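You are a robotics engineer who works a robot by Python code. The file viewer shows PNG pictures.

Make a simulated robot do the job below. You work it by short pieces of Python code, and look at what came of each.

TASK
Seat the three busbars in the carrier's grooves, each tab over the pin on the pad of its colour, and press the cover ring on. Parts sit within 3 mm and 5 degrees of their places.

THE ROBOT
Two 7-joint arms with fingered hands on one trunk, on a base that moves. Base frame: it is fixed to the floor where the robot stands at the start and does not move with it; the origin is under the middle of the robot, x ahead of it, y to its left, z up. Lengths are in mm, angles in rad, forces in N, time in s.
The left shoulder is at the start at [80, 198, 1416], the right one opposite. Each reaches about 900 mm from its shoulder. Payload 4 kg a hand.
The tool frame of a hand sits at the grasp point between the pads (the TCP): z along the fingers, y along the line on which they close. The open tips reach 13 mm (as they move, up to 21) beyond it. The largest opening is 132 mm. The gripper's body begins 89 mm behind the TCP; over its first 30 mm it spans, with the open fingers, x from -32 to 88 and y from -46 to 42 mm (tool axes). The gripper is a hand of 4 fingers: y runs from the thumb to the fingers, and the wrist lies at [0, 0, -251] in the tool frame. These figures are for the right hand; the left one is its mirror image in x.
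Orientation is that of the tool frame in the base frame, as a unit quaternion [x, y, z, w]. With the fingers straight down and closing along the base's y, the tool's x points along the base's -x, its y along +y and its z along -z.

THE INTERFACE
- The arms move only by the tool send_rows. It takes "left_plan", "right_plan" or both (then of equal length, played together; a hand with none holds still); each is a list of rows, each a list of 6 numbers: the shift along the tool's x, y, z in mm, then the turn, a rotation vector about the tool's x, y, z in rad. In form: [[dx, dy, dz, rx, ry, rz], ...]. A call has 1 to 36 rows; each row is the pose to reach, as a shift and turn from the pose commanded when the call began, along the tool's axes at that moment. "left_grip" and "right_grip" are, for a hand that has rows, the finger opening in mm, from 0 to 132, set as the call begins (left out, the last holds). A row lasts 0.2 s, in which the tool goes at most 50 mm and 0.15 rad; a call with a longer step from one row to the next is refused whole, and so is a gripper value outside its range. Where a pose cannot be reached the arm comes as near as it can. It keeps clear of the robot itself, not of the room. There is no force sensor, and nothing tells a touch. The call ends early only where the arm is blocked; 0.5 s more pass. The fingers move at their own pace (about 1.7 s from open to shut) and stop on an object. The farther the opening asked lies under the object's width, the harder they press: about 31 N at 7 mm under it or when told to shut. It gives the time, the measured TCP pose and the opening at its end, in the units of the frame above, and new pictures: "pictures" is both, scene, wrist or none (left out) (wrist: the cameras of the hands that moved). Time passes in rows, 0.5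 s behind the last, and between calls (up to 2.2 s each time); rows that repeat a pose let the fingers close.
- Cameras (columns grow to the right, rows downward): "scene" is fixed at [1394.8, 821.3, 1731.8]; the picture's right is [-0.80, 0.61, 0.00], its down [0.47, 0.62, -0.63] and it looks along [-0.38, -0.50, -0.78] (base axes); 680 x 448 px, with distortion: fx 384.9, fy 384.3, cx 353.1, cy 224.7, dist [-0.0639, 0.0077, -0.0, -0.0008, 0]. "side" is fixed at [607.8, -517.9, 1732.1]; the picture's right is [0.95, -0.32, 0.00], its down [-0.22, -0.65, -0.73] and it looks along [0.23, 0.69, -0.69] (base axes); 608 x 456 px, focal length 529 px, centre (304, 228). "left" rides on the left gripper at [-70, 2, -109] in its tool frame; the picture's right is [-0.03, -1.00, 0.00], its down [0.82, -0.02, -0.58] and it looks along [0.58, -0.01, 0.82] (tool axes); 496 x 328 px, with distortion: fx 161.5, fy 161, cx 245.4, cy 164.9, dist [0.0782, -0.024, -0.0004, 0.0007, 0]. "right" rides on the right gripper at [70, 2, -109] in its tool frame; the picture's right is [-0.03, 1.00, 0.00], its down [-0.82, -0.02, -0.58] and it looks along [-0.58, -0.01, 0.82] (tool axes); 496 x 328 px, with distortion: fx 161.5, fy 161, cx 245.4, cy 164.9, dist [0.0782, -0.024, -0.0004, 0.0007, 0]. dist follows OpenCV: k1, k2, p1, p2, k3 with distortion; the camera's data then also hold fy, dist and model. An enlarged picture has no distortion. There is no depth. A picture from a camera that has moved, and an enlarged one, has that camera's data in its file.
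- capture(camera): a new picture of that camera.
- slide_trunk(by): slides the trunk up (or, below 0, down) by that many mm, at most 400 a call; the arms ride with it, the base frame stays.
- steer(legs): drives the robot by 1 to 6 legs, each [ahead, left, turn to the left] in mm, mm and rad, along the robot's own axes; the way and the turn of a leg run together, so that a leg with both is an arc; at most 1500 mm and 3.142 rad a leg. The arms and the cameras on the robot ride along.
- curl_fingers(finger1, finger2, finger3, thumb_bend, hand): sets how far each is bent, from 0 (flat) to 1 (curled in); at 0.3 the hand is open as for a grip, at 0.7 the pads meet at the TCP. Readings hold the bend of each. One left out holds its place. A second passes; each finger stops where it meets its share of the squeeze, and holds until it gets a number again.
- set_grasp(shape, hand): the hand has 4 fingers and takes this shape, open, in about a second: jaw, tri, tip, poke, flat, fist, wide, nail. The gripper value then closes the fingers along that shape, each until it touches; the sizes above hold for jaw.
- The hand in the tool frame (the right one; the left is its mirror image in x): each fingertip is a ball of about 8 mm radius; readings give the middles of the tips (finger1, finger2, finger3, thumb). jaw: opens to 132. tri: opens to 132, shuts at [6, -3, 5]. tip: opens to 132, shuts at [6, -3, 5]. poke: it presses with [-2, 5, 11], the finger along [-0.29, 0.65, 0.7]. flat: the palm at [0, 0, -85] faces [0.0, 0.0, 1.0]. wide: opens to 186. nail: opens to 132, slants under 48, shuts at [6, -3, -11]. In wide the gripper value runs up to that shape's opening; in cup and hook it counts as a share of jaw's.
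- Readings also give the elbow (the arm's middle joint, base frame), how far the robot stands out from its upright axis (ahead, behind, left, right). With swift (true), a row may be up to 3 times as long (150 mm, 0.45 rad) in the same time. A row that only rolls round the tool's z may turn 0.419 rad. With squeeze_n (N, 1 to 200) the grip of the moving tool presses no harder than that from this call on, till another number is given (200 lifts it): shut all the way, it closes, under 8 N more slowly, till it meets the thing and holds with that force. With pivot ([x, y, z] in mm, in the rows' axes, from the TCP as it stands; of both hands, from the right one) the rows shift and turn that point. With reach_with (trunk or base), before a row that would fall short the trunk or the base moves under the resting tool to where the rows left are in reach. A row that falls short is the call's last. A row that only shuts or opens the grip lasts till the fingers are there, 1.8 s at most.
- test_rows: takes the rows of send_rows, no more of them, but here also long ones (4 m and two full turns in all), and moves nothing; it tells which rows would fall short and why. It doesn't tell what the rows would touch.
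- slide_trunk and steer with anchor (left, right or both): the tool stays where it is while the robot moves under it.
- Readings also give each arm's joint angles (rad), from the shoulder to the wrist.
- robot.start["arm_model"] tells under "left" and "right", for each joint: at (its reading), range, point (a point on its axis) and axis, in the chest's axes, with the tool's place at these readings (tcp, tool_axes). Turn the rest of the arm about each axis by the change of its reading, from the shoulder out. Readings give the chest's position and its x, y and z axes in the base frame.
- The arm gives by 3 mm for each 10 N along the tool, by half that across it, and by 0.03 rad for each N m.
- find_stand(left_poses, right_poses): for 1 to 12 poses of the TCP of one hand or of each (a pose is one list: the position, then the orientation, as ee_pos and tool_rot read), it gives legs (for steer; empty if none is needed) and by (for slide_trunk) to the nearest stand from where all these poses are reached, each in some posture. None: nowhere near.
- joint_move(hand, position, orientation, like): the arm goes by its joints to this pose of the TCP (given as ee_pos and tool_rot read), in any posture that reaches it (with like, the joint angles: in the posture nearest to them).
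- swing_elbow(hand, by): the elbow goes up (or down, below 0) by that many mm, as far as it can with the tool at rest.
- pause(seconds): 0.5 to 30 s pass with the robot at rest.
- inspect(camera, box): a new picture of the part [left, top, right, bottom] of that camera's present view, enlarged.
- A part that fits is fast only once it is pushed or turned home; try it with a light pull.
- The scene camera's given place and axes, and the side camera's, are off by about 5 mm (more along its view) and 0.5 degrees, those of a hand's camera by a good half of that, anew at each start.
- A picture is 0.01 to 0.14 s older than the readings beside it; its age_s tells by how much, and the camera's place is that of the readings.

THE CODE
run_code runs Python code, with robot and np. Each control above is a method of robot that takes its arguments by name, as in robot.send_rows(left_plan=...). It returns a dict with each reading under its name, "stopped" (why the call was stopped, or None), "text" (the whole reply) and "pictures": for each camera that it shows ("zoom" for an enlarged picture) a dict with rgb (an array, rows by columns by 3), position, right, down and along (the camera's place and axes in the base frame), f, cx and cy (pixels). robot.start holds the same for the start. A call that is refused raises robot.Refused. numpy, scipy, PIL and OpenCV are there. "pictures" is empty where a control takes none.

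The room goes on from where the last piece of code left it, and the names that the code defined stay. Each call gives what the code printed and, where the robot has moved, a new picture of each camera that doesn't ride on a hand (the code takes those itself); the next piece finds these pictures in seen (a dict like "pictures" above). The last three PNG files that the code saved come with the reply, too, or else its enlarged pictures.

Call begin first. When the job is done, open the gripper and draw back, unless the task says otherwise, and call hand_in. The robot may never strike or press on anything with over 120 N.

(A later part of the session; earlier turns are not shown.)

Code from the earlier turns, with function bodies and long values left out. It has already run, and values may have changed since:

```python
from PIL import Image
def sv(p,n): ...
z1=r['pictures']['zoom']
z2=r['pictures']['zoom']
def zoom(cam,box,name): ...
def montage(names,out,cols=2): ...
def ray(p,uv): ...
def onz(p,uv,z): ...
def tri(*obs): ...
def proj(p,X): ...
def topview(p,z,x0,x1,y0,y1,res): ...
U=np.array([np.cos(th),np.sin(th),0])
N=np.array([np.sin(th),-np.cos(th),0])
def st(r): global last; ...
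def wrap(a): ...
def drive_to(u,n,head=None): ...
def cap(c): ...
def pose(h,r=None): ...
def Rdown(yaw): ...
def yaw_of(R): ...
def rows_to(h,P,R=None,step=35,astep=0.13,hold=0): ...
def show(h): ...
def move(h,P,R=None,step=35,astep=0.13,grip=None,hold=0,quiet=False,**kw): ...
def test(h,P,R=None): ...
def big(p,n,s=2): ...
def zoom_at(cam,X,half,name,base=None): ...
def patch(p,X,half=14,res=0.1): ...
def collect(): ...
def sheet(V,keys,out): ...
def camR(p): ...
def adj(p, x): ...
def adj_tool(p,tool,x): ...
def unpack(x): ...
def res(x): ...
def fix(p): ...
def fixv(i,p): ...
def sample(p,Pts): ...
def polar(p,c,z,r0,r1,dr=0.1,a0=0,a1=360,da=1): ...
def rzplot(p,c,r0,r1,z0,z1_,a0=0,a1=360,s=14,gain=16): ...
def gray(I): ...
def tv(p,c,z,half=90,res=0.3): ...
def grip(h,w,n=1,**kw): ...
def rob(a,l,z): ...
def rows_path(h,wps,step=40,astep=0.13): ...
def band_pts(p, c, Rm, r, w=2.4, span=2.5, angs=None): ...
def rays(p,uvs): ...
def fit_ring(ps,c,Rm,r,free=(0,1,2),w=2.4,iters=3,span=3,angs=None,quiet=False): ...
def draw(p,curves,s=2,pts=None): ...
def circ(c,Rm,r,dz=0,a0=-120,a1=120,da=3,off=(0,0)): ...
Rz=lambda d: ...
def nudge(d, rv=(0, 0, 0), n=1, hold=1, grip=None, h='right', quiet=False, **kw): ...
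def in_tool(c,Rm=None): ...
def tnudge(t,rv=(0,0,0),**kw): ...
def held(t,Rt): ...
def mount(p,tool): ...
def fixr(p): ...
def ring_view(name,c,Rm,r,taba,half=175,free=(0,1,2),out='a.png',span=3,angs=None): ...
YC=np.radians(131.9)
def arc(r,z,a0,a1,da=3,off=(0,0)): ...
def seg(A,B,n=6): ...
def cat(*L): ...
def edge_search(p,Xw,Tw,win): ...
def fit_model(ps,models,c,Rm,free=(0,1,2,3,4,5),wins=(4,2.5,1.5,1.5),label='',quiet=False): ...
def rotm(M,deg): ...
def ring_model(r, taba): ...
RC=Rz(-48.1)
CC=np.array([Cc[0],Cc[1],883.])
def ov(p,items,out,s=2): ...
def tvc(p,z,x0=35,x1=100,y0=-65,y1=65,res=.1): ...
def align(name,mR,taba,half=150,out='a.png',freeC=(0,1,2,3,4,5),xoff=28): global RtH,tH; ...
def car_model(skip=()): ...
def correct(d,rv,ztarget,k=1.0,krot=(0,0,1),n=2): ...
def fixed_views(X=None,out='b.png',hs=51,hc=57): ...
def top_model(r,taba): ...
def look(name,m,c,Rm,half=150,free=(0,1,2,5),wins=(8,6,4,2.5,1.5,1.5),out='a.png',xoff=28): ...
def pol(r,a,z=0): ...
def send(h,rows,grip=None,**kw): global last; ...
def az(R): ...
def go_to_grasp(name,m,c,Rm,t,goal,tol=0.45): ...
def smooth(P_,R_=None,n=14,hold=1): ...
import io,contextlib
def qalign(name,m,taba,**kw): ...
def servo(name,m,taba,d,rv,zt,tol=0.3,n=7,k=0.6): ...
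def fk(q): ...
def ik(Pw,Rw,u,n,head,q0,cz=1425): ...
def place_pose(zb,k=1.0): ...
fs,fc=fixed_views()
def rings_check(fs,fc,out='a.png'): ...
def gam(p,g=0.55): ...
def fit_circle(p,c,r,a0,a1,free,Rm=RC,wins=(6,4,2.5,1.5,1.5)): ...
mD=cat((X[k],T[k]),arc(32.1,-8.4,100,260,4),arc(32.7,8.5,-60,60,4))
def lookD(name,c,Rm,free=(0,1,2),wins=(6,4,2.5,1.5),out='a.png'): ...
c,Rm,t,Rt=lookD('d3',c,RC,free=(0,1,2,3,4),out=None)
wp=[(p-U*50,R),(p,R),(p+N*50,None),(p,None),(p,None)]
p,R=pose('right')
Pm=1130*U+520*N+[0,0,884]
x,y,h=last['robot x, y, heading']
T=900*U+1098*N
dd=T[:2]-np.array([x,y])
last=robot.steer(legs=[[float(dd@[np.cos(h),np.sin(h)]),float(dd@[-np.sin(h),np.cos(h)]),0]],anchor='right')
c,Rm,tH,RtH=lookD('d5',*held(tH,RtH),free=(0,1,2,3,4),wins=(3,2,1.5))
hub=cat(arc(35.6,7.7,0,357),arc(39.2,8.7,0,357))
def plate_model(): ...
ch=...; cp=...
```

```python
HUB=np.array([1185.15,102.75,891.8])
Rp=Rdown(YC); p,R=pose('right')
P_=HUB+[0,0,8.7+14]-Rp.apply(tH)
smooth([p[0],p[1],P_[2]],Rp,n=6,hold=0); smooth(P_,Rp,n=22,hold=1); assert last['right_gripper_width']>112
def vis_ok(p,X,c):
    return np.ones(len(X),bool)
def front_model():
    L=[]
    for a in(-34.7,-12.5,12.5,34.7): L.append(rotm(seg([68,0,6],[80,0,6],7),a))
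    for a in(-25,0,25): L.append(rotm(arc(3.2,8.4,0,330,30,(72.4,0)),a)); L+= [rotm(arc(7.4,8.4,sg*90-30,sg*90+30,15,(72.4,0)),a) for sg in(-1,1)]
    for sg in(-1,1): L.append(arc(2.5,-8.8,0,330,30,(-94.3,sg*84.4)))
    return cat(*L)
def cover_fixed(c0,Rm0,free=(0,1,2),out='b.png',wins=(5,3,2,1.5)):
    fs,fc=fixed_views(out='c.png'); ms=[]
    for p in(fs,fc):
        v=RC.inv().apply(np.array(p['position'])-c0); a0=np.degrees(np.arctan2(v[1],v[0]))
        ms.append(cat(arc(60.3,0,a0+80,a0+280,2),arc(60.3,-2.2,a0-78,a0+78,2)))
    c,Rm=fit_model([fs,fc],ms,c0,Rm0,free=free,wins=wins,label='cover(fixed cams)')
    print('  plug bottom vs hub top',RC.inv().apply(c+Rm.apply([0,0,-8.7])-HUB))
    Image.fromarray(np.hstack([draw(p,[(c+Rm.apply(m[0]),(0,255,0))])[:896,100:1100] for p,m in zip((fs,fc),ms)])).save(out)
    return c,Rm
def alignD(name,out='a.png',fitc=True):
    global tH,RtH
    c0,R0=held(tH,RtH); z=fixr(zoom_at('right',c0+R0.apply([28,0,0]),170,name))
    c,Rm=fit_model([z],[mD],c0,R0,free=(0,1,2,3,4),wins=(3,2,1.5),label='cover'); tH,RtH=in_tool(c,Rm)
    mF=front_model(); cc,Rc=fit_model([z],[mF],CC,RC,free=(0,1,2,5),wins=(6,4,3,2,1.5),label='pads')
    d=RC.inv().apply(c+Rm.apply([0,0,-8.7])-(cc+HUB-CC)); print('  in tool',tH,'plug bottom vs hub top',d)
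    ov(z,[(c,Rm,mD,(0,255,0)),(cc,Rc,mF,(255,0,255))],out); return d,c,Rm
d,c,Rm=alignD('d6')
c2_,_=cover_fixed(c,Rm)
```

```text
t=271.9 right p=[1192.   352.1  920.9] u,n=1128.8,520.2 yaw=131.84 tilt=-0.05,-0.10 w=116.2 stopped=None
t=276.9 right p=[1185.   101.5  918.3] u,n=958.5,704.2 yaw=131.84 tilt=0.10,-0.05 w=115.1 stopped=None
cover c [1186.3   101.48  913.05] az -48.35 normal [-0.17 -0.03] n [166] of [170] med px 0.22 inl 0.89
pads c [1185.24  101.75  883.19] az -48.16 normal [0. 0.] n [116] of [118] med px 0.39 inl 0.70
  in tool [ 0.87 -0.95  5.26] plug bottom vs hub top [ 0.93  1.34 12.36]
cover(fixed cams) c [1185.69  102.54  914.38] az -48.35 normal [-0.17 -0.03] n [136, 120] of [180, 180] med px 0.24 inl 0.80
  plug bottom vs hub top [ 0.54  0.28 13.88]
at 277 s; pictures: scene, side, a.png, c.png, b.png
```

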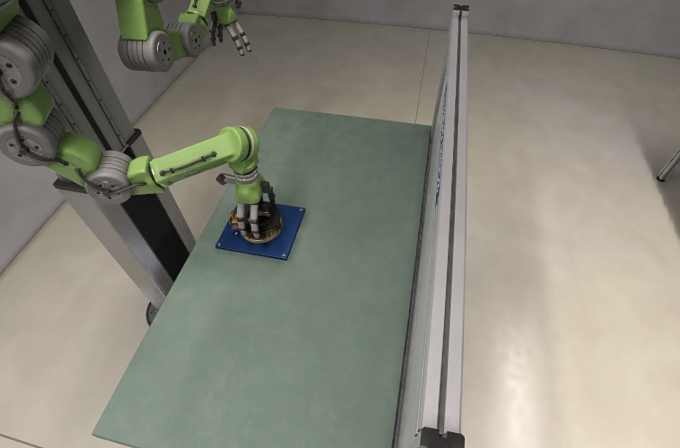

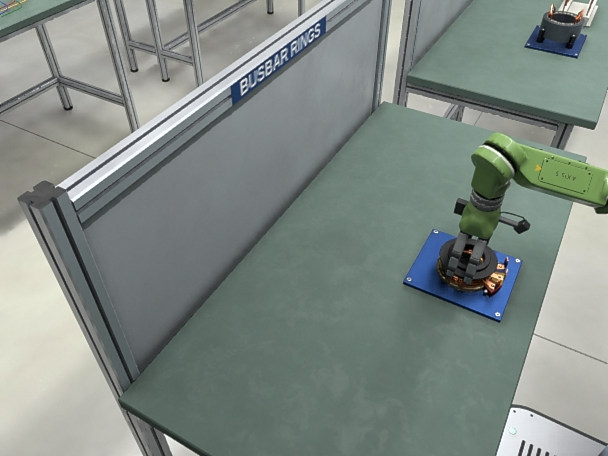

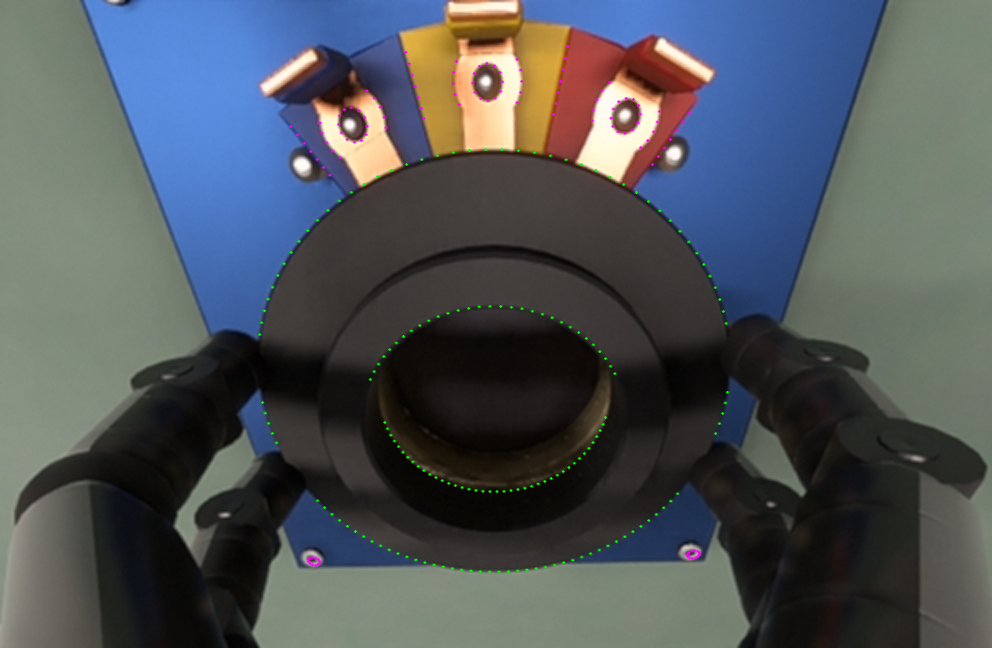

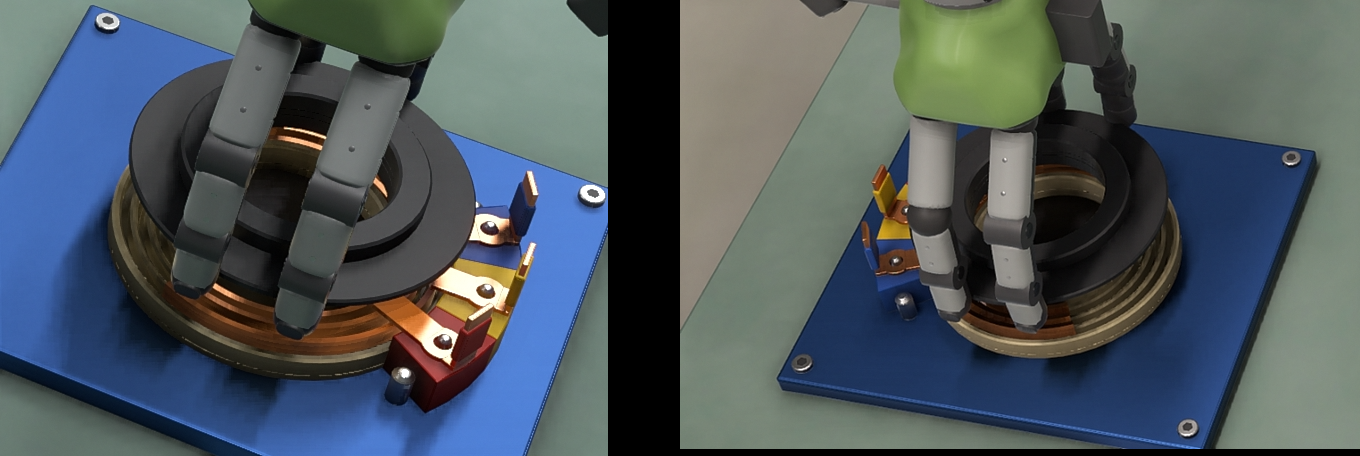

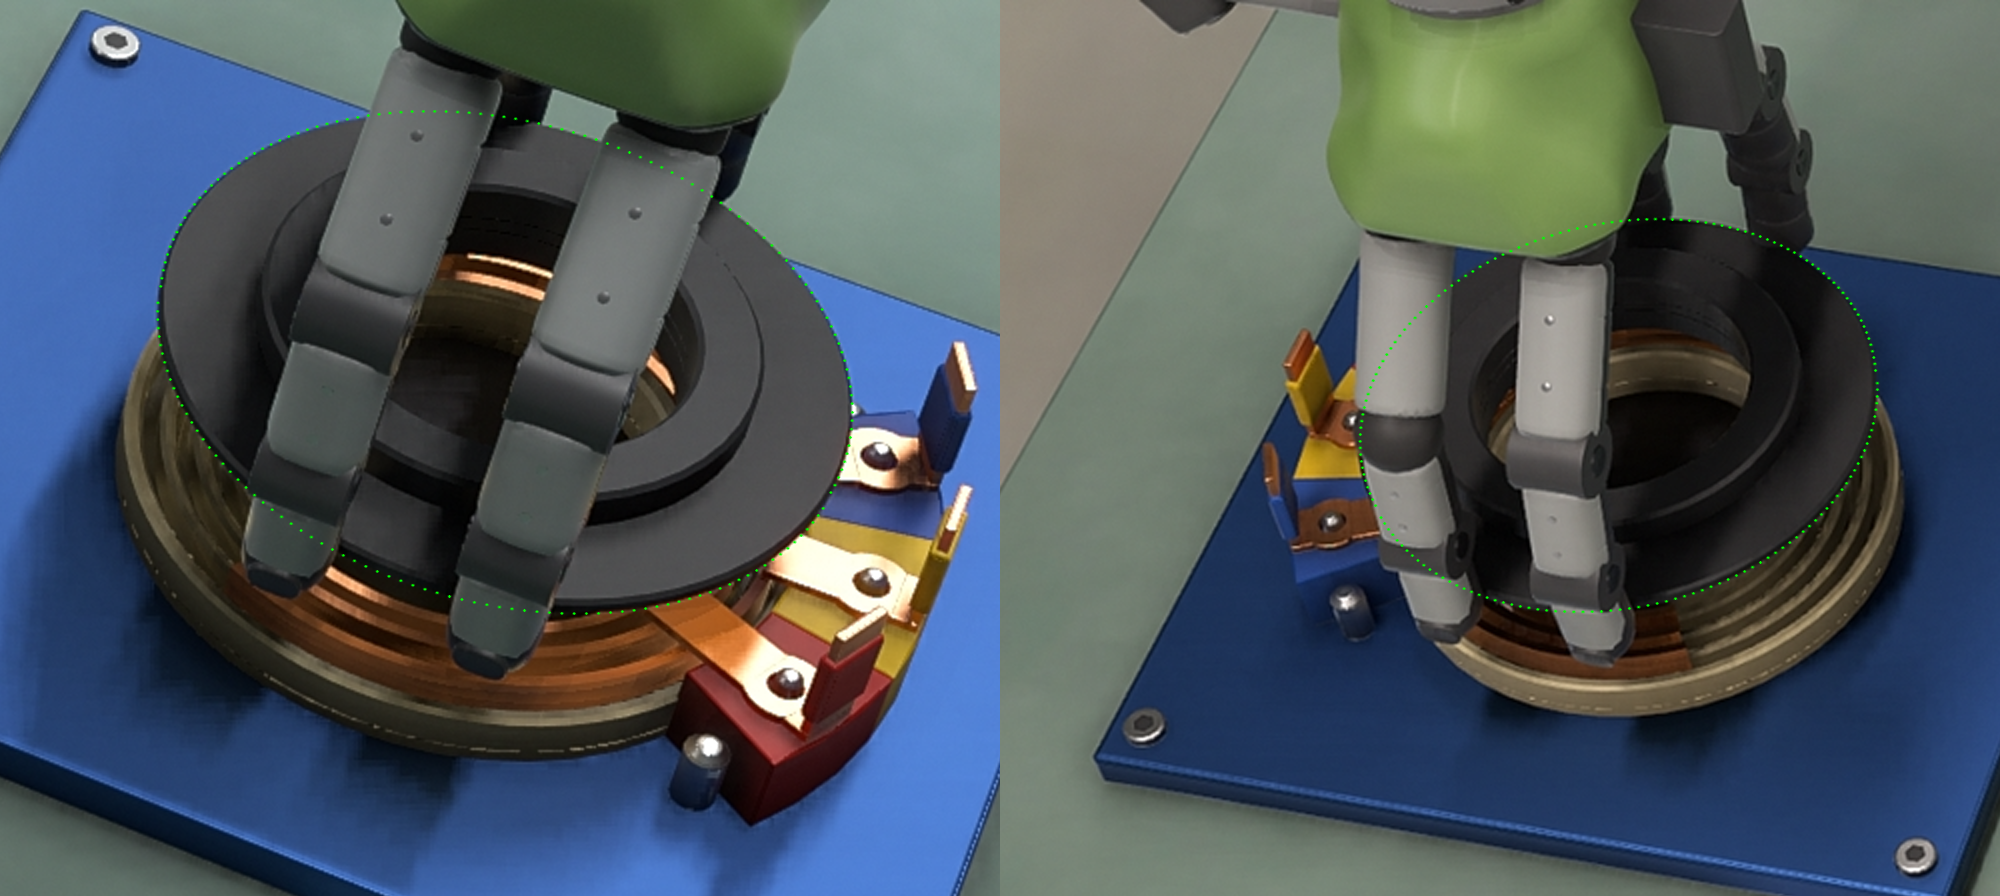

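```python
def qD(name):
    with contextlib.redirect_stdout(io.StringIO()):
        dh,c,Rm=alignD(name); cf_,Rf=cover_fixed(c,Rm)
    df=RC.inv().apply(cf_+Rf.apply([0,0,-8.7])-HUB)
    print('hand',dh,'fixed',df,'in tool',tH,'normal',np.degrees(Rm.apply([0,0,1])[:2]),'w',last['right_gripper_width'],'tcp z',pose('right')[0][2])
    return np.r_[0.7*df[:2]+0.3*(dh[:2]-[0,.4]),df[2]]
nudge(RC.apply([-0.6,-0.4,-11]),n=4,hold=2); d=qD('d7')
for i in range(4):
    if np.abs(d[:2]).max()<0.35 and d[2]<2.6: break
    nudge(RC.apply([-d[0]*.6,-d[1]*.6,min(0,(2-d[2])*.7)]),n=1,hold=2,quiet=True); d=qD('d7')
```

```text
t=278.2 right p=[1181.9  104.9  907. ] u,n=958.4,699.6 yaw=131.99 tilt=0.10,-0.05 w=115.1 stopped=None
hand [-0.07  0.76  0.96] fixed [-0.59 -0.    2.7 ] in tool [ 0.92 -0.92  5.42] normal [-0.04 -0.07] w 115.1 tcp z 907.0
hand [-0.64  2.25  0.02] fixed [-0.52  0.16  2.19] in tool [ 0.97 -0.91  5.38] normal [ 0.08 -0.05] w 115.1 tcp z 906.5
hand [ 0.23  0.12 -0.01] fixed [-0.23 -0.79  1.55] in tool [ 0.93 -0.88  5.39] normal [-0.07 -0.13] w 115.1 tcp z 905.1
hand [ 0.27  0.06 -0.03] fixed [-0.23 -0.72  1.61] in tool [ 0.92 -0.9   5.41] normal [-0.04 -0.12] w 115.1 tcp z 905.1
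hand [0.18 1.22 0.47] fixed [-0.32  0.45  2.13] in tool [ 0.94 -0.93  5.45] normal [ 0.12 -0.04] w 115.1 tcp z 907.8
at 281 s; pictures: scene, side, a.png, c.png, b.png
```

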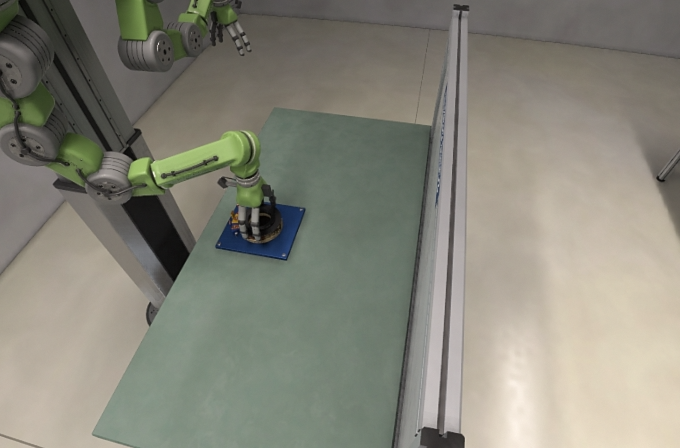

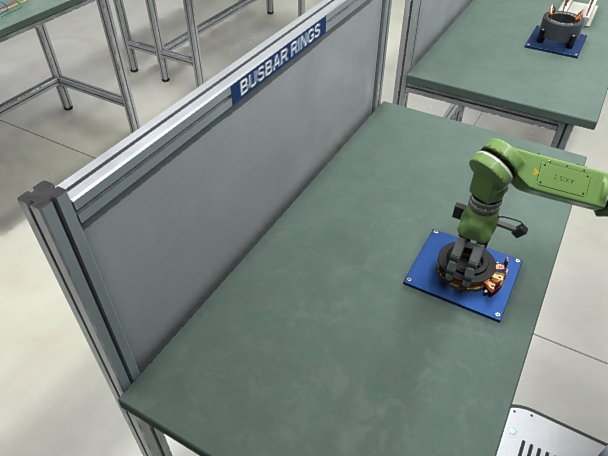

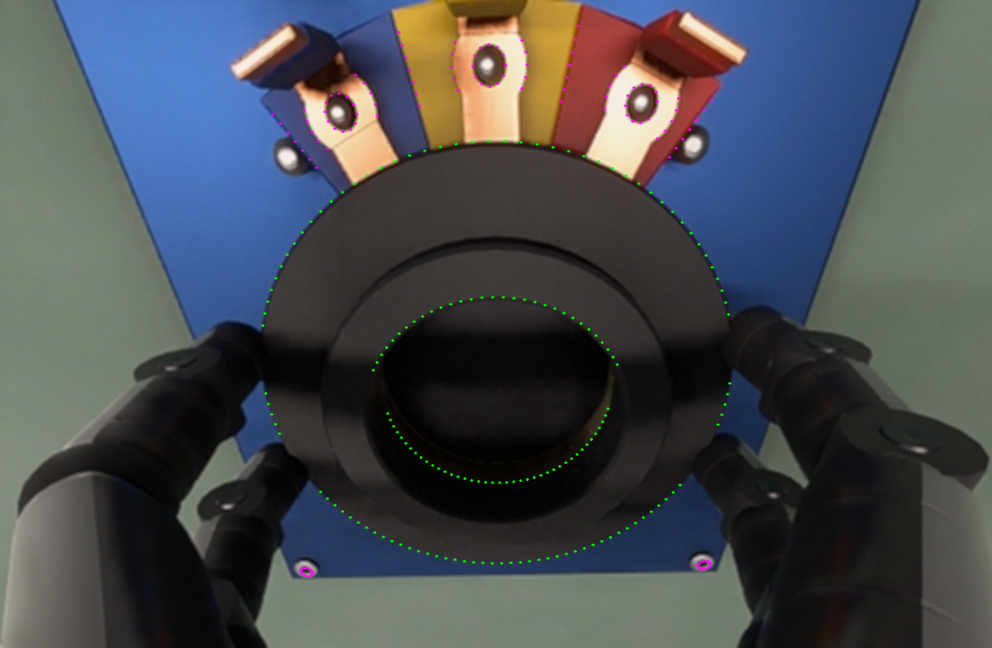

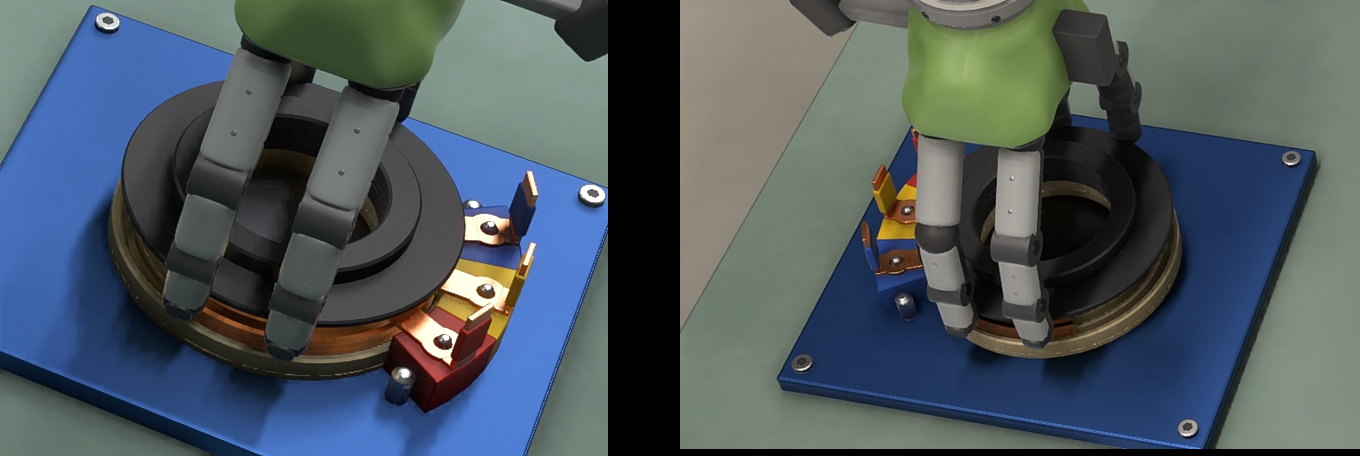

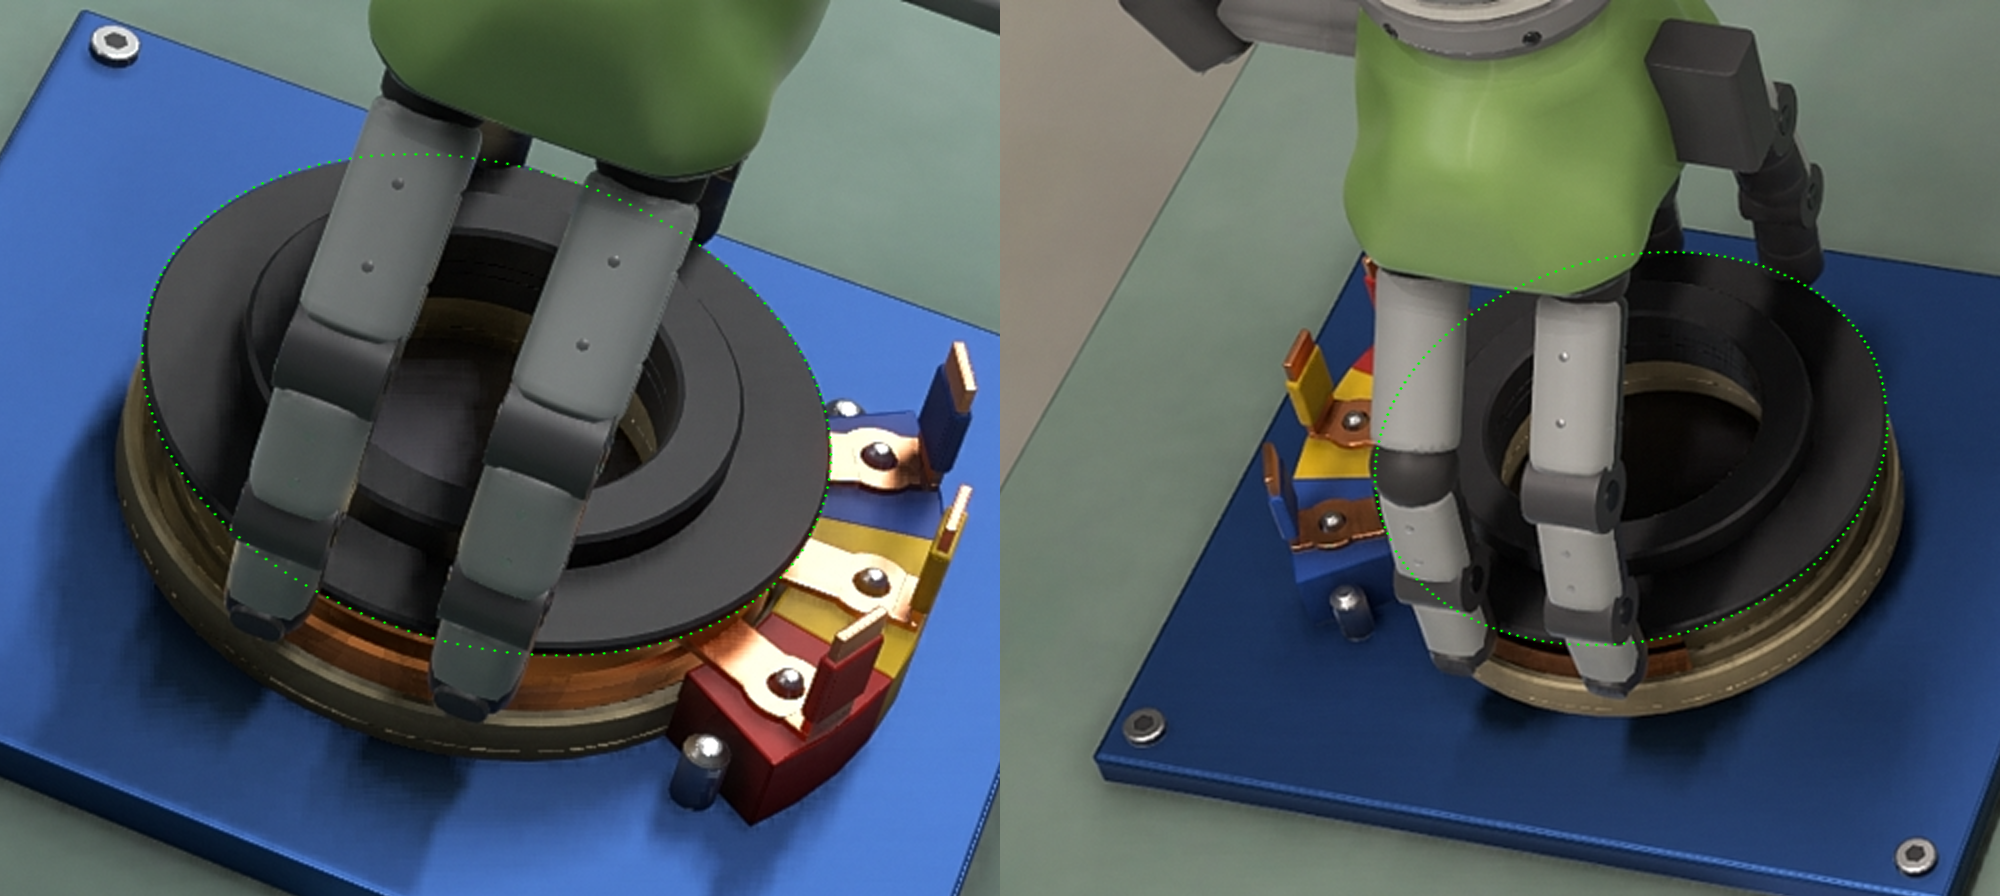

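```python
for i in range(7):
    z0=d[2]
    nudge(RC.apply([-d[0]*.35,-d[1]*.35,-1.3]),n=1,hold=2,quiet=True); d=qD('d8')
    if tH[2]<4.6 or d[2]<-5.6 or np.abs(np.degrees(RtH.apply([0,0,-1])[:2])).max()>1.5: break
```

```text
hand [ 0.18  0.94 -1.09] fixed [-0.26  0.47  0.44] in tool [ 0.95 -0.92  5.45] normal [ 0.12 -0.04] w 115.1 tcp z 905.9
hand [ 0.54  0.68 -2.29] fixed [ 0.15 -0.31 -0.68] in tool [ 0.91 -0.93  5.49] normal [ 0.14 -0.1 ] w 115.1 tcp z 903.5
hand [ 0.54  0.63 -3.74] fixed [ 0.15 -0.31 -2.25] in tool [ 0.9  -0.95  5.48] normal [ 0.14 -0.05] w 115.1 tcp z 902.8
hand [ 0.54  0.87 -4.93] fixed [ 0.16  0.01 -3.35] in tool [ 0.86 -0.94  5.5 ] normal [ 0.13 -0.1 ] w 115.1 tcp z 901.1
hand [ 0.55  0.89 -5.87] fixed [ 0.16  0.19 -4.21] in tool [ 0.84 -0.95  5.54] normal [ 0.21 -0.08] w 115.1 tcp z 899.5
hand [ 0.01  0.64 -7.35] fixed [-0.46  0.15 -5.72] in tool [ 1.   -0.91  5.48] normal [-0.02 -0.2 ] w 115.1 tcp z 899.3
at 285 s; pictures: scene, side, a.png, c.png, b.png
```

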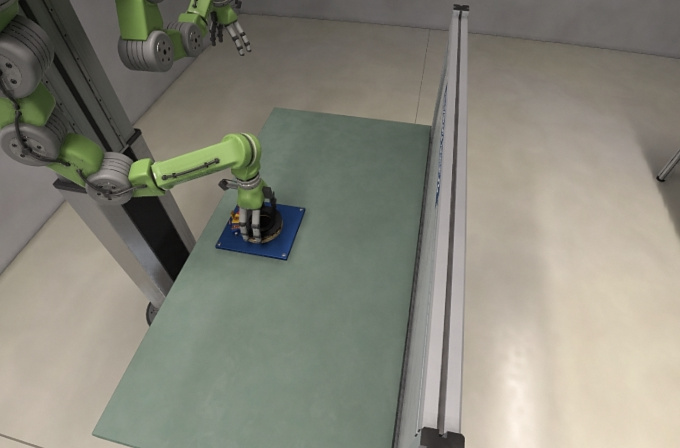

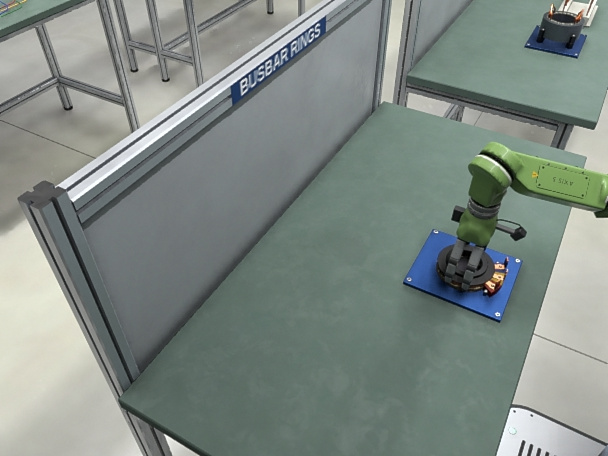

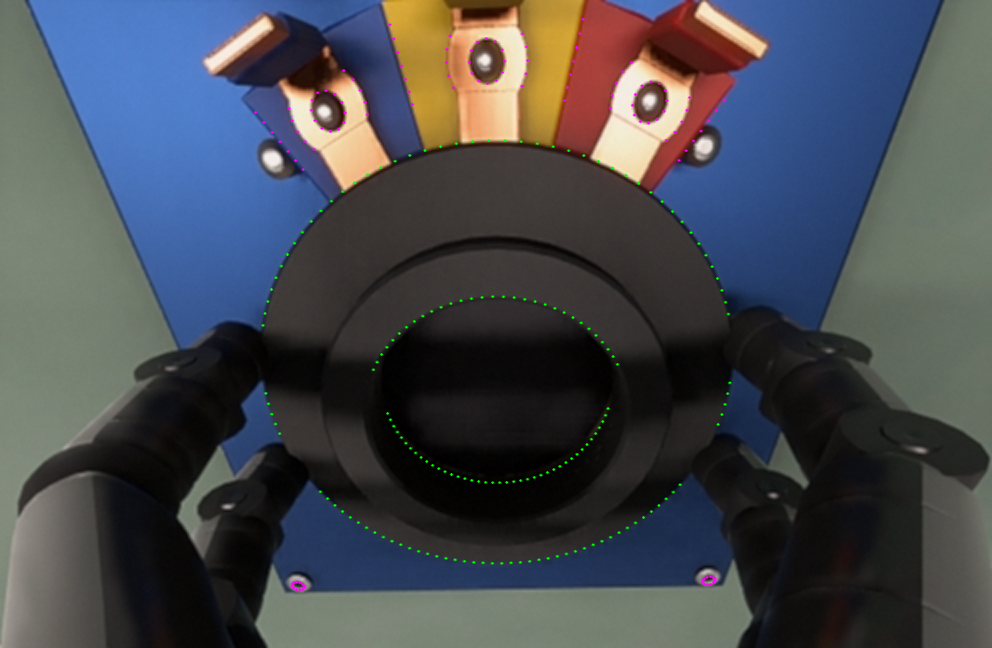

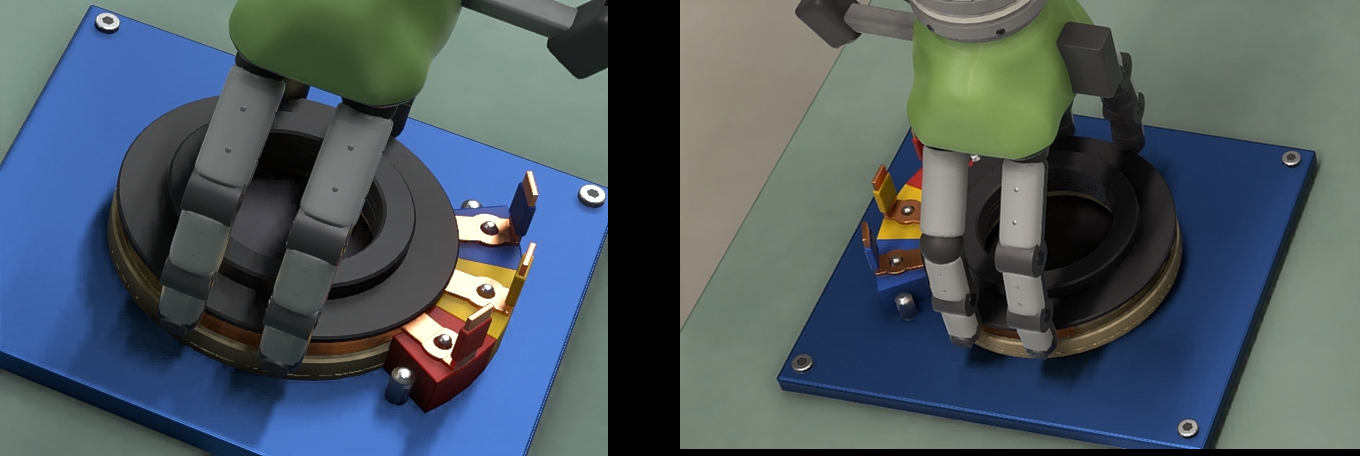

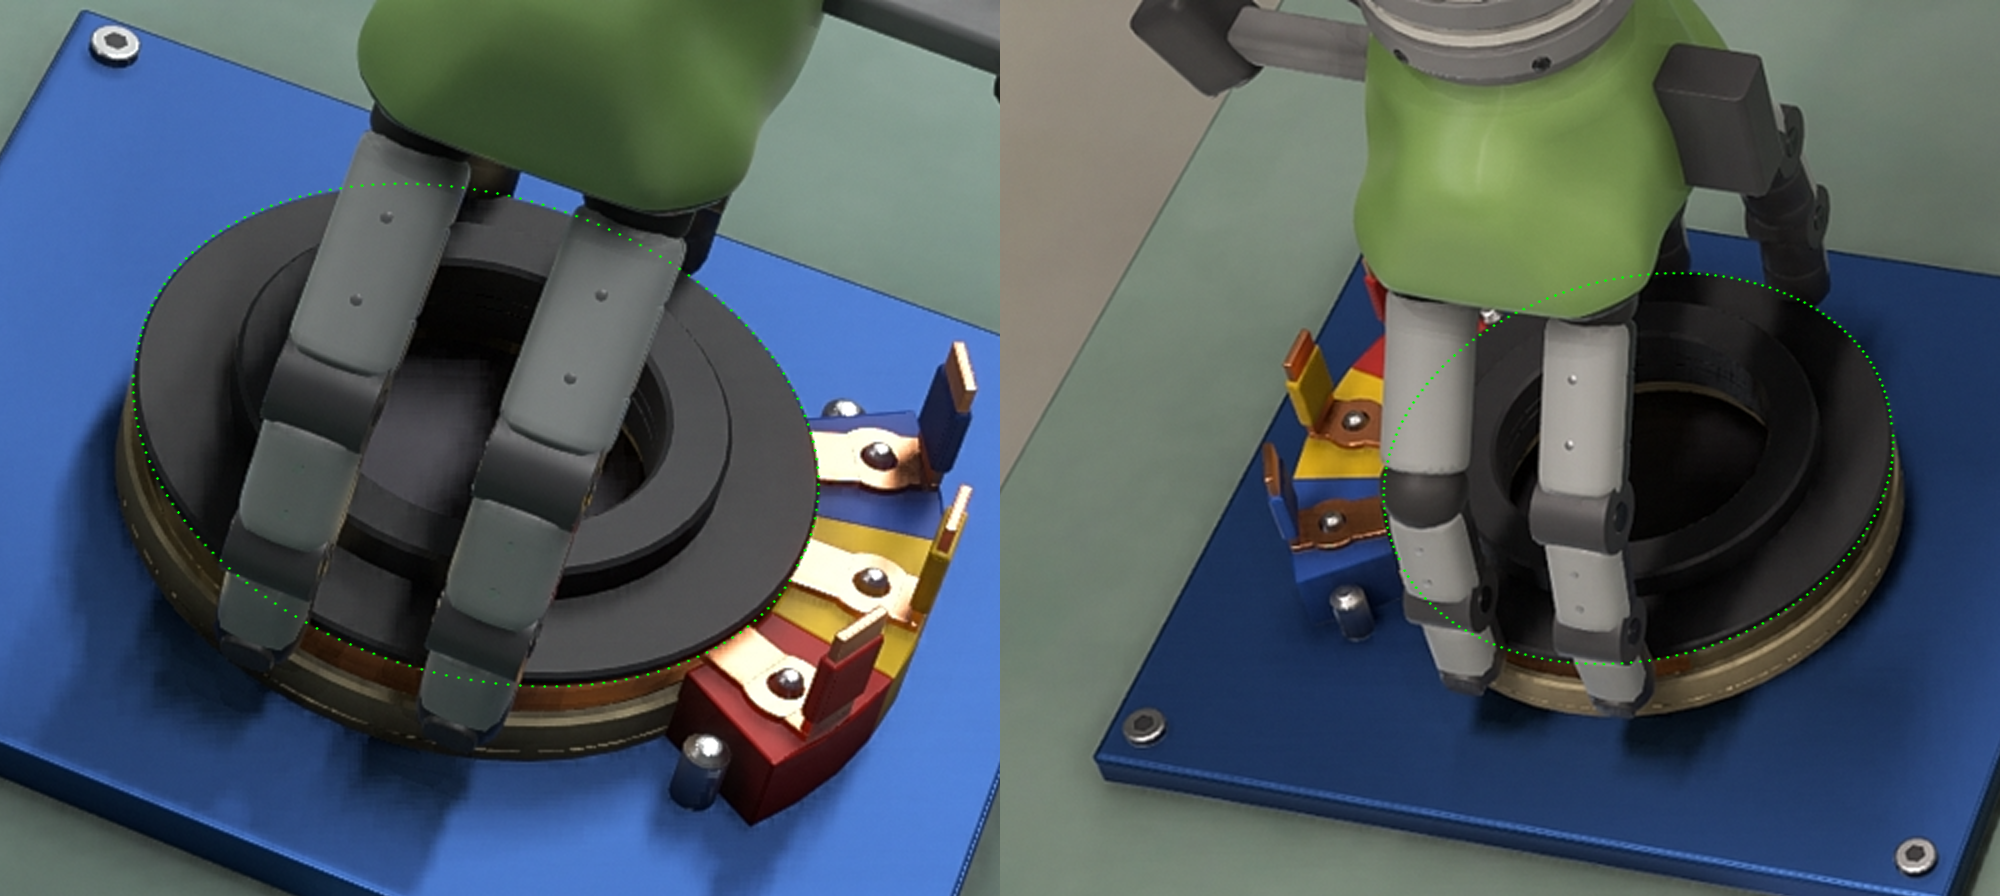

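```python
for i in range(3):
    z0=d[2]
    nudge([0,0,-1.0],n=1,hold=2,quiet=True); d=qD('d9')
    if tH[2]<4.6: break
```

```text
hand [ 0.01  0.69 -7.85] fixed [-0.41  0.24 -6.16] in tool [ 0.96 -0.91  5.45] normal [ 0.06 -0.22] w 115.1 tcp z 898.9
hand [ 0.28  0.7  -7.68] fixed [-0.14  0.02 -6.13] in tool [ 1.05 -1.01  5.04] normal [ 0.13 -0.22] w 115.6 tcp z 897.6
hand [ 0.27  0.83 -7.74] fixed [-0.14  0.02 -6.12] in tool [ 1.07 -1.04  4.82] normal [ 0.11 -0.2 ] w 115.6 tcp z 897.4
at 287 s; pictures: scene, side, a.png, c.png, b.png
```

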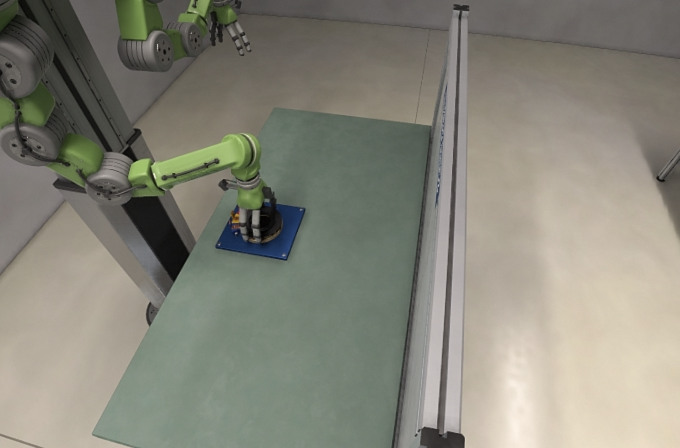

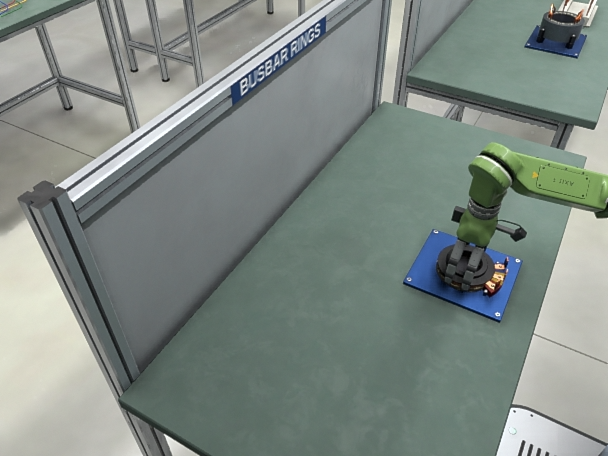

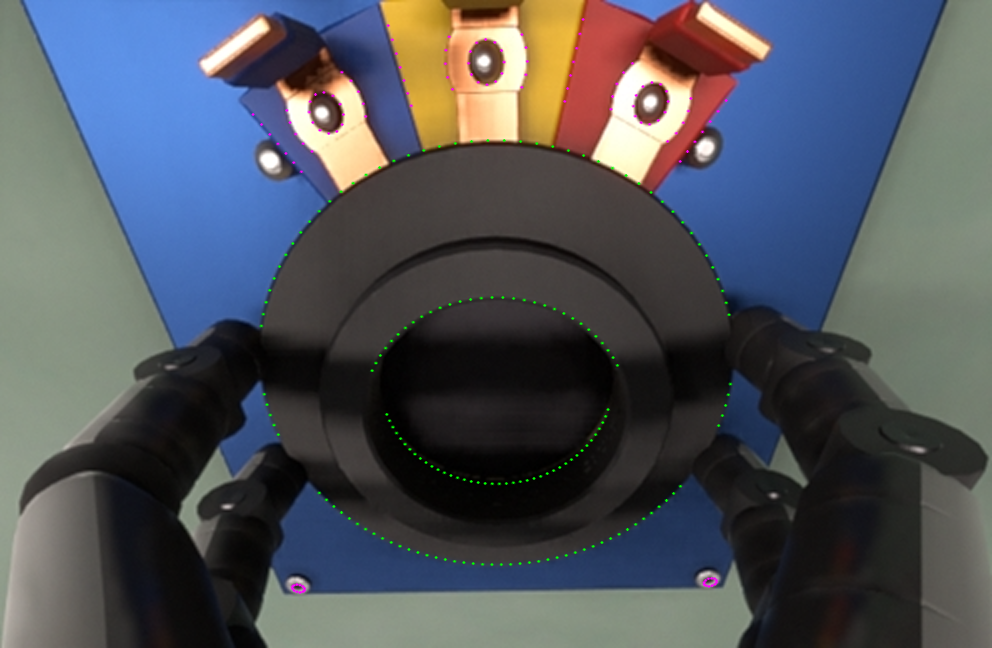

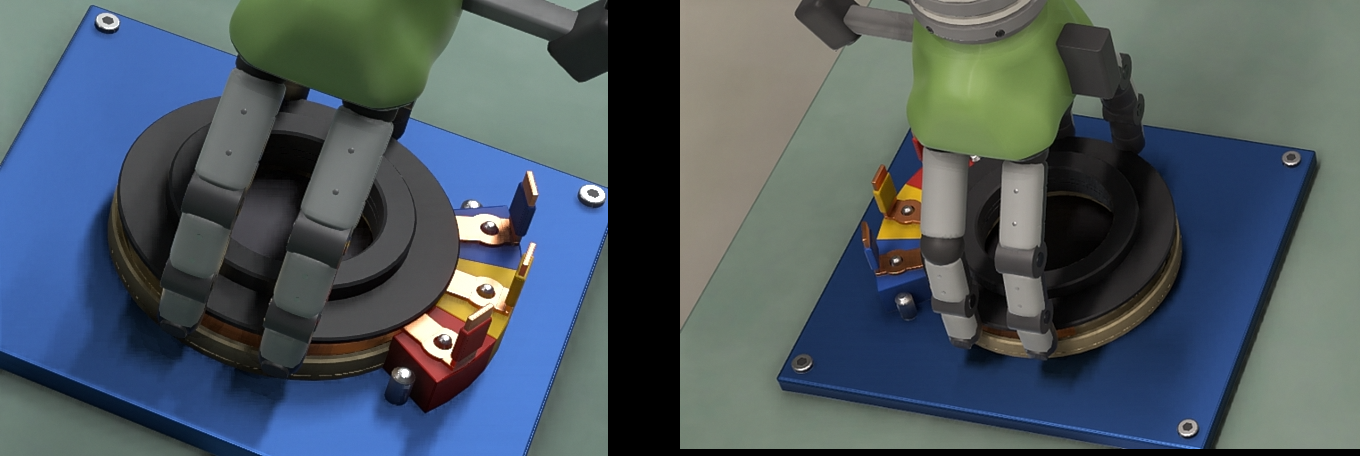

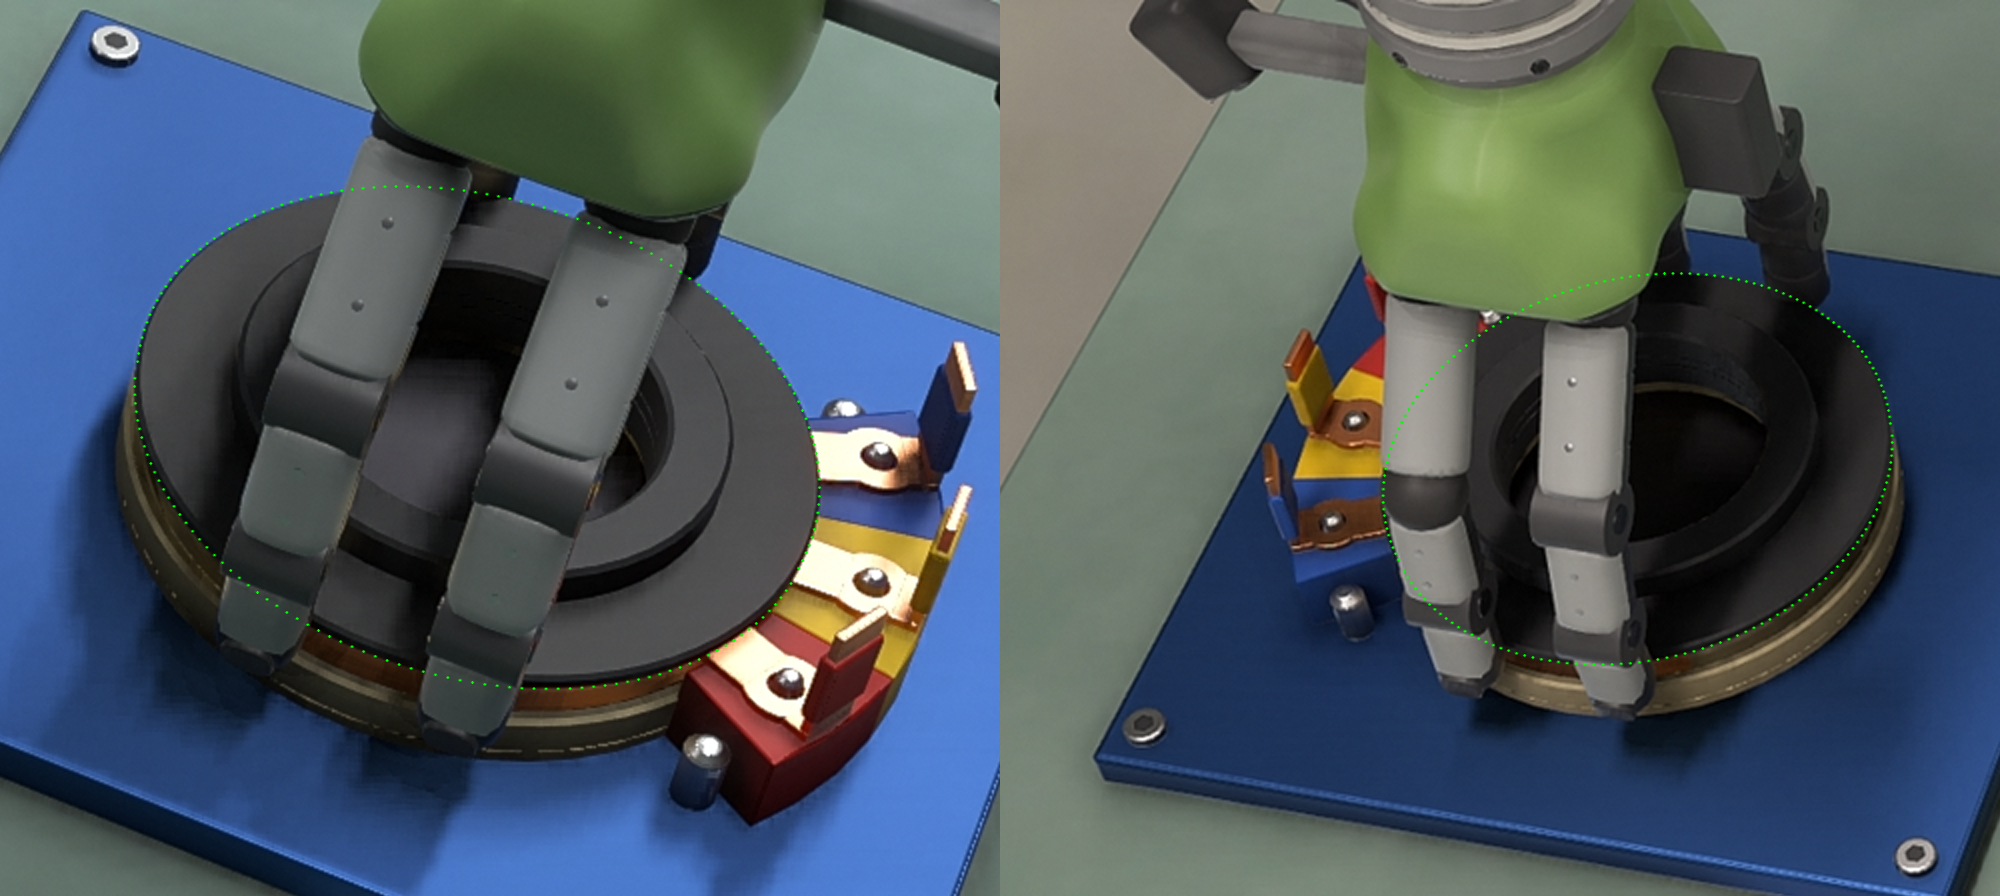

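```python
nudge([0,0,1.5],n=1,hold=0,quiet=True)
grip('right',130,2)
nudge([0,0,28],n=3,hold=1)
grip('right',90,2,squeeze_n=200)
move('right',[HUB[0]-0.6,HUB[1]+0.6,914],Rdown(YC),step=8,hold=2)
z0=pose('right')[0][2]; cmd=z0
for dz in[4,4,4,4,3]:
    nudge([0,0,-dz],n=3,hold=2,quiet=True); cmd-=dz; zz=pose('right')[0][2]
    print('cmd %.1f meas %.1f  ~%.0f N'%(cmd,zz,(zz-cmd)*10/3),last['right_gripper_width'],last['right_fingertips'])
    if (zz-cmd)*10/3>36: break
c,Rm=cover_fixed(HUB+[0,0,2.6],RC,out='a.png')
```

```text
right w 130.7 bend [0.31, 0.31, 0.31, 0.3] tips [[17.2, 73.1, 6.0], [-17.8, 72.8, 4.5], [-17.7, -72.6, 6.6], [20.0, -73.3, 5.1]]
t=290.3 right p=[1184.7  101.9  925.8] u,n=958.5,703.7 yaw=131.84 tilt=0.00,0.00 w=130.9 stopped=None
right w 86.1 bend [0.43, 0.43, 0.43, 0.45] tips [[17.3, 53.9, 5.0], [-17.3, 52.4, 5.5], [-17.8, -52.2, 5.7], [18.4, -53.7, 4.8]]
t=293.0 right p=[1183.7  103.6  913.4] u,n=958.9,701.7 yaw=131.84 tilt=0.00,0.00 w=86.1 stopped=None
cmd 909.4 meas 909.3  ~-0 N 86.1 [[17.3, 53.9, 5.0], [-17.3, 52.4, 5.5], [-17.8, -52.2, 5.7], [18.4, -53.7, 4.8]]
cmd 905.4 meas 907.2  ~6 N 89.1 [[17.3, 53.9, 5.0], [-17.3, 52.4, 5.5], [-18.5, -53.0, 5.1], [18.4, -53.7, 4.8]]
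cmd 901.4 meas 906.8  ~18 N 90.5 [[17.5, 52.5, 5.1], [-17.6, 54.1, 5.1], [-17.8, -53.5, 5.1], [18.4, -53.7, 4.8]]
cmd 897.4 meas 906.7  ~31 N 89.9 [[17.5, 52.5, 5.1], [-17.9, 52.4, 5.0], [-17.8, -53.5, 5.1], [18.4, -53.7, 4.8]]
cmd 894.4 meas 906.8  ~41 N 89.8 [[17.5, 52.5, 5.1], [-17.9, 52.4, 5.0], [-17.8, -53.5, 5.1], [18.4, -53.7, 4.8]]
cover(fixed cams) c [1185.05  102.79  894.36] az -48.10 normal [0. 0.] n [156, 144] of [180, 180] med px 0.24 inl 0.86
  plug bottom vs hub top [-0.1  -0.05 -6.14]
at 300 s; pictures: scene, side, c.png, a.png
```

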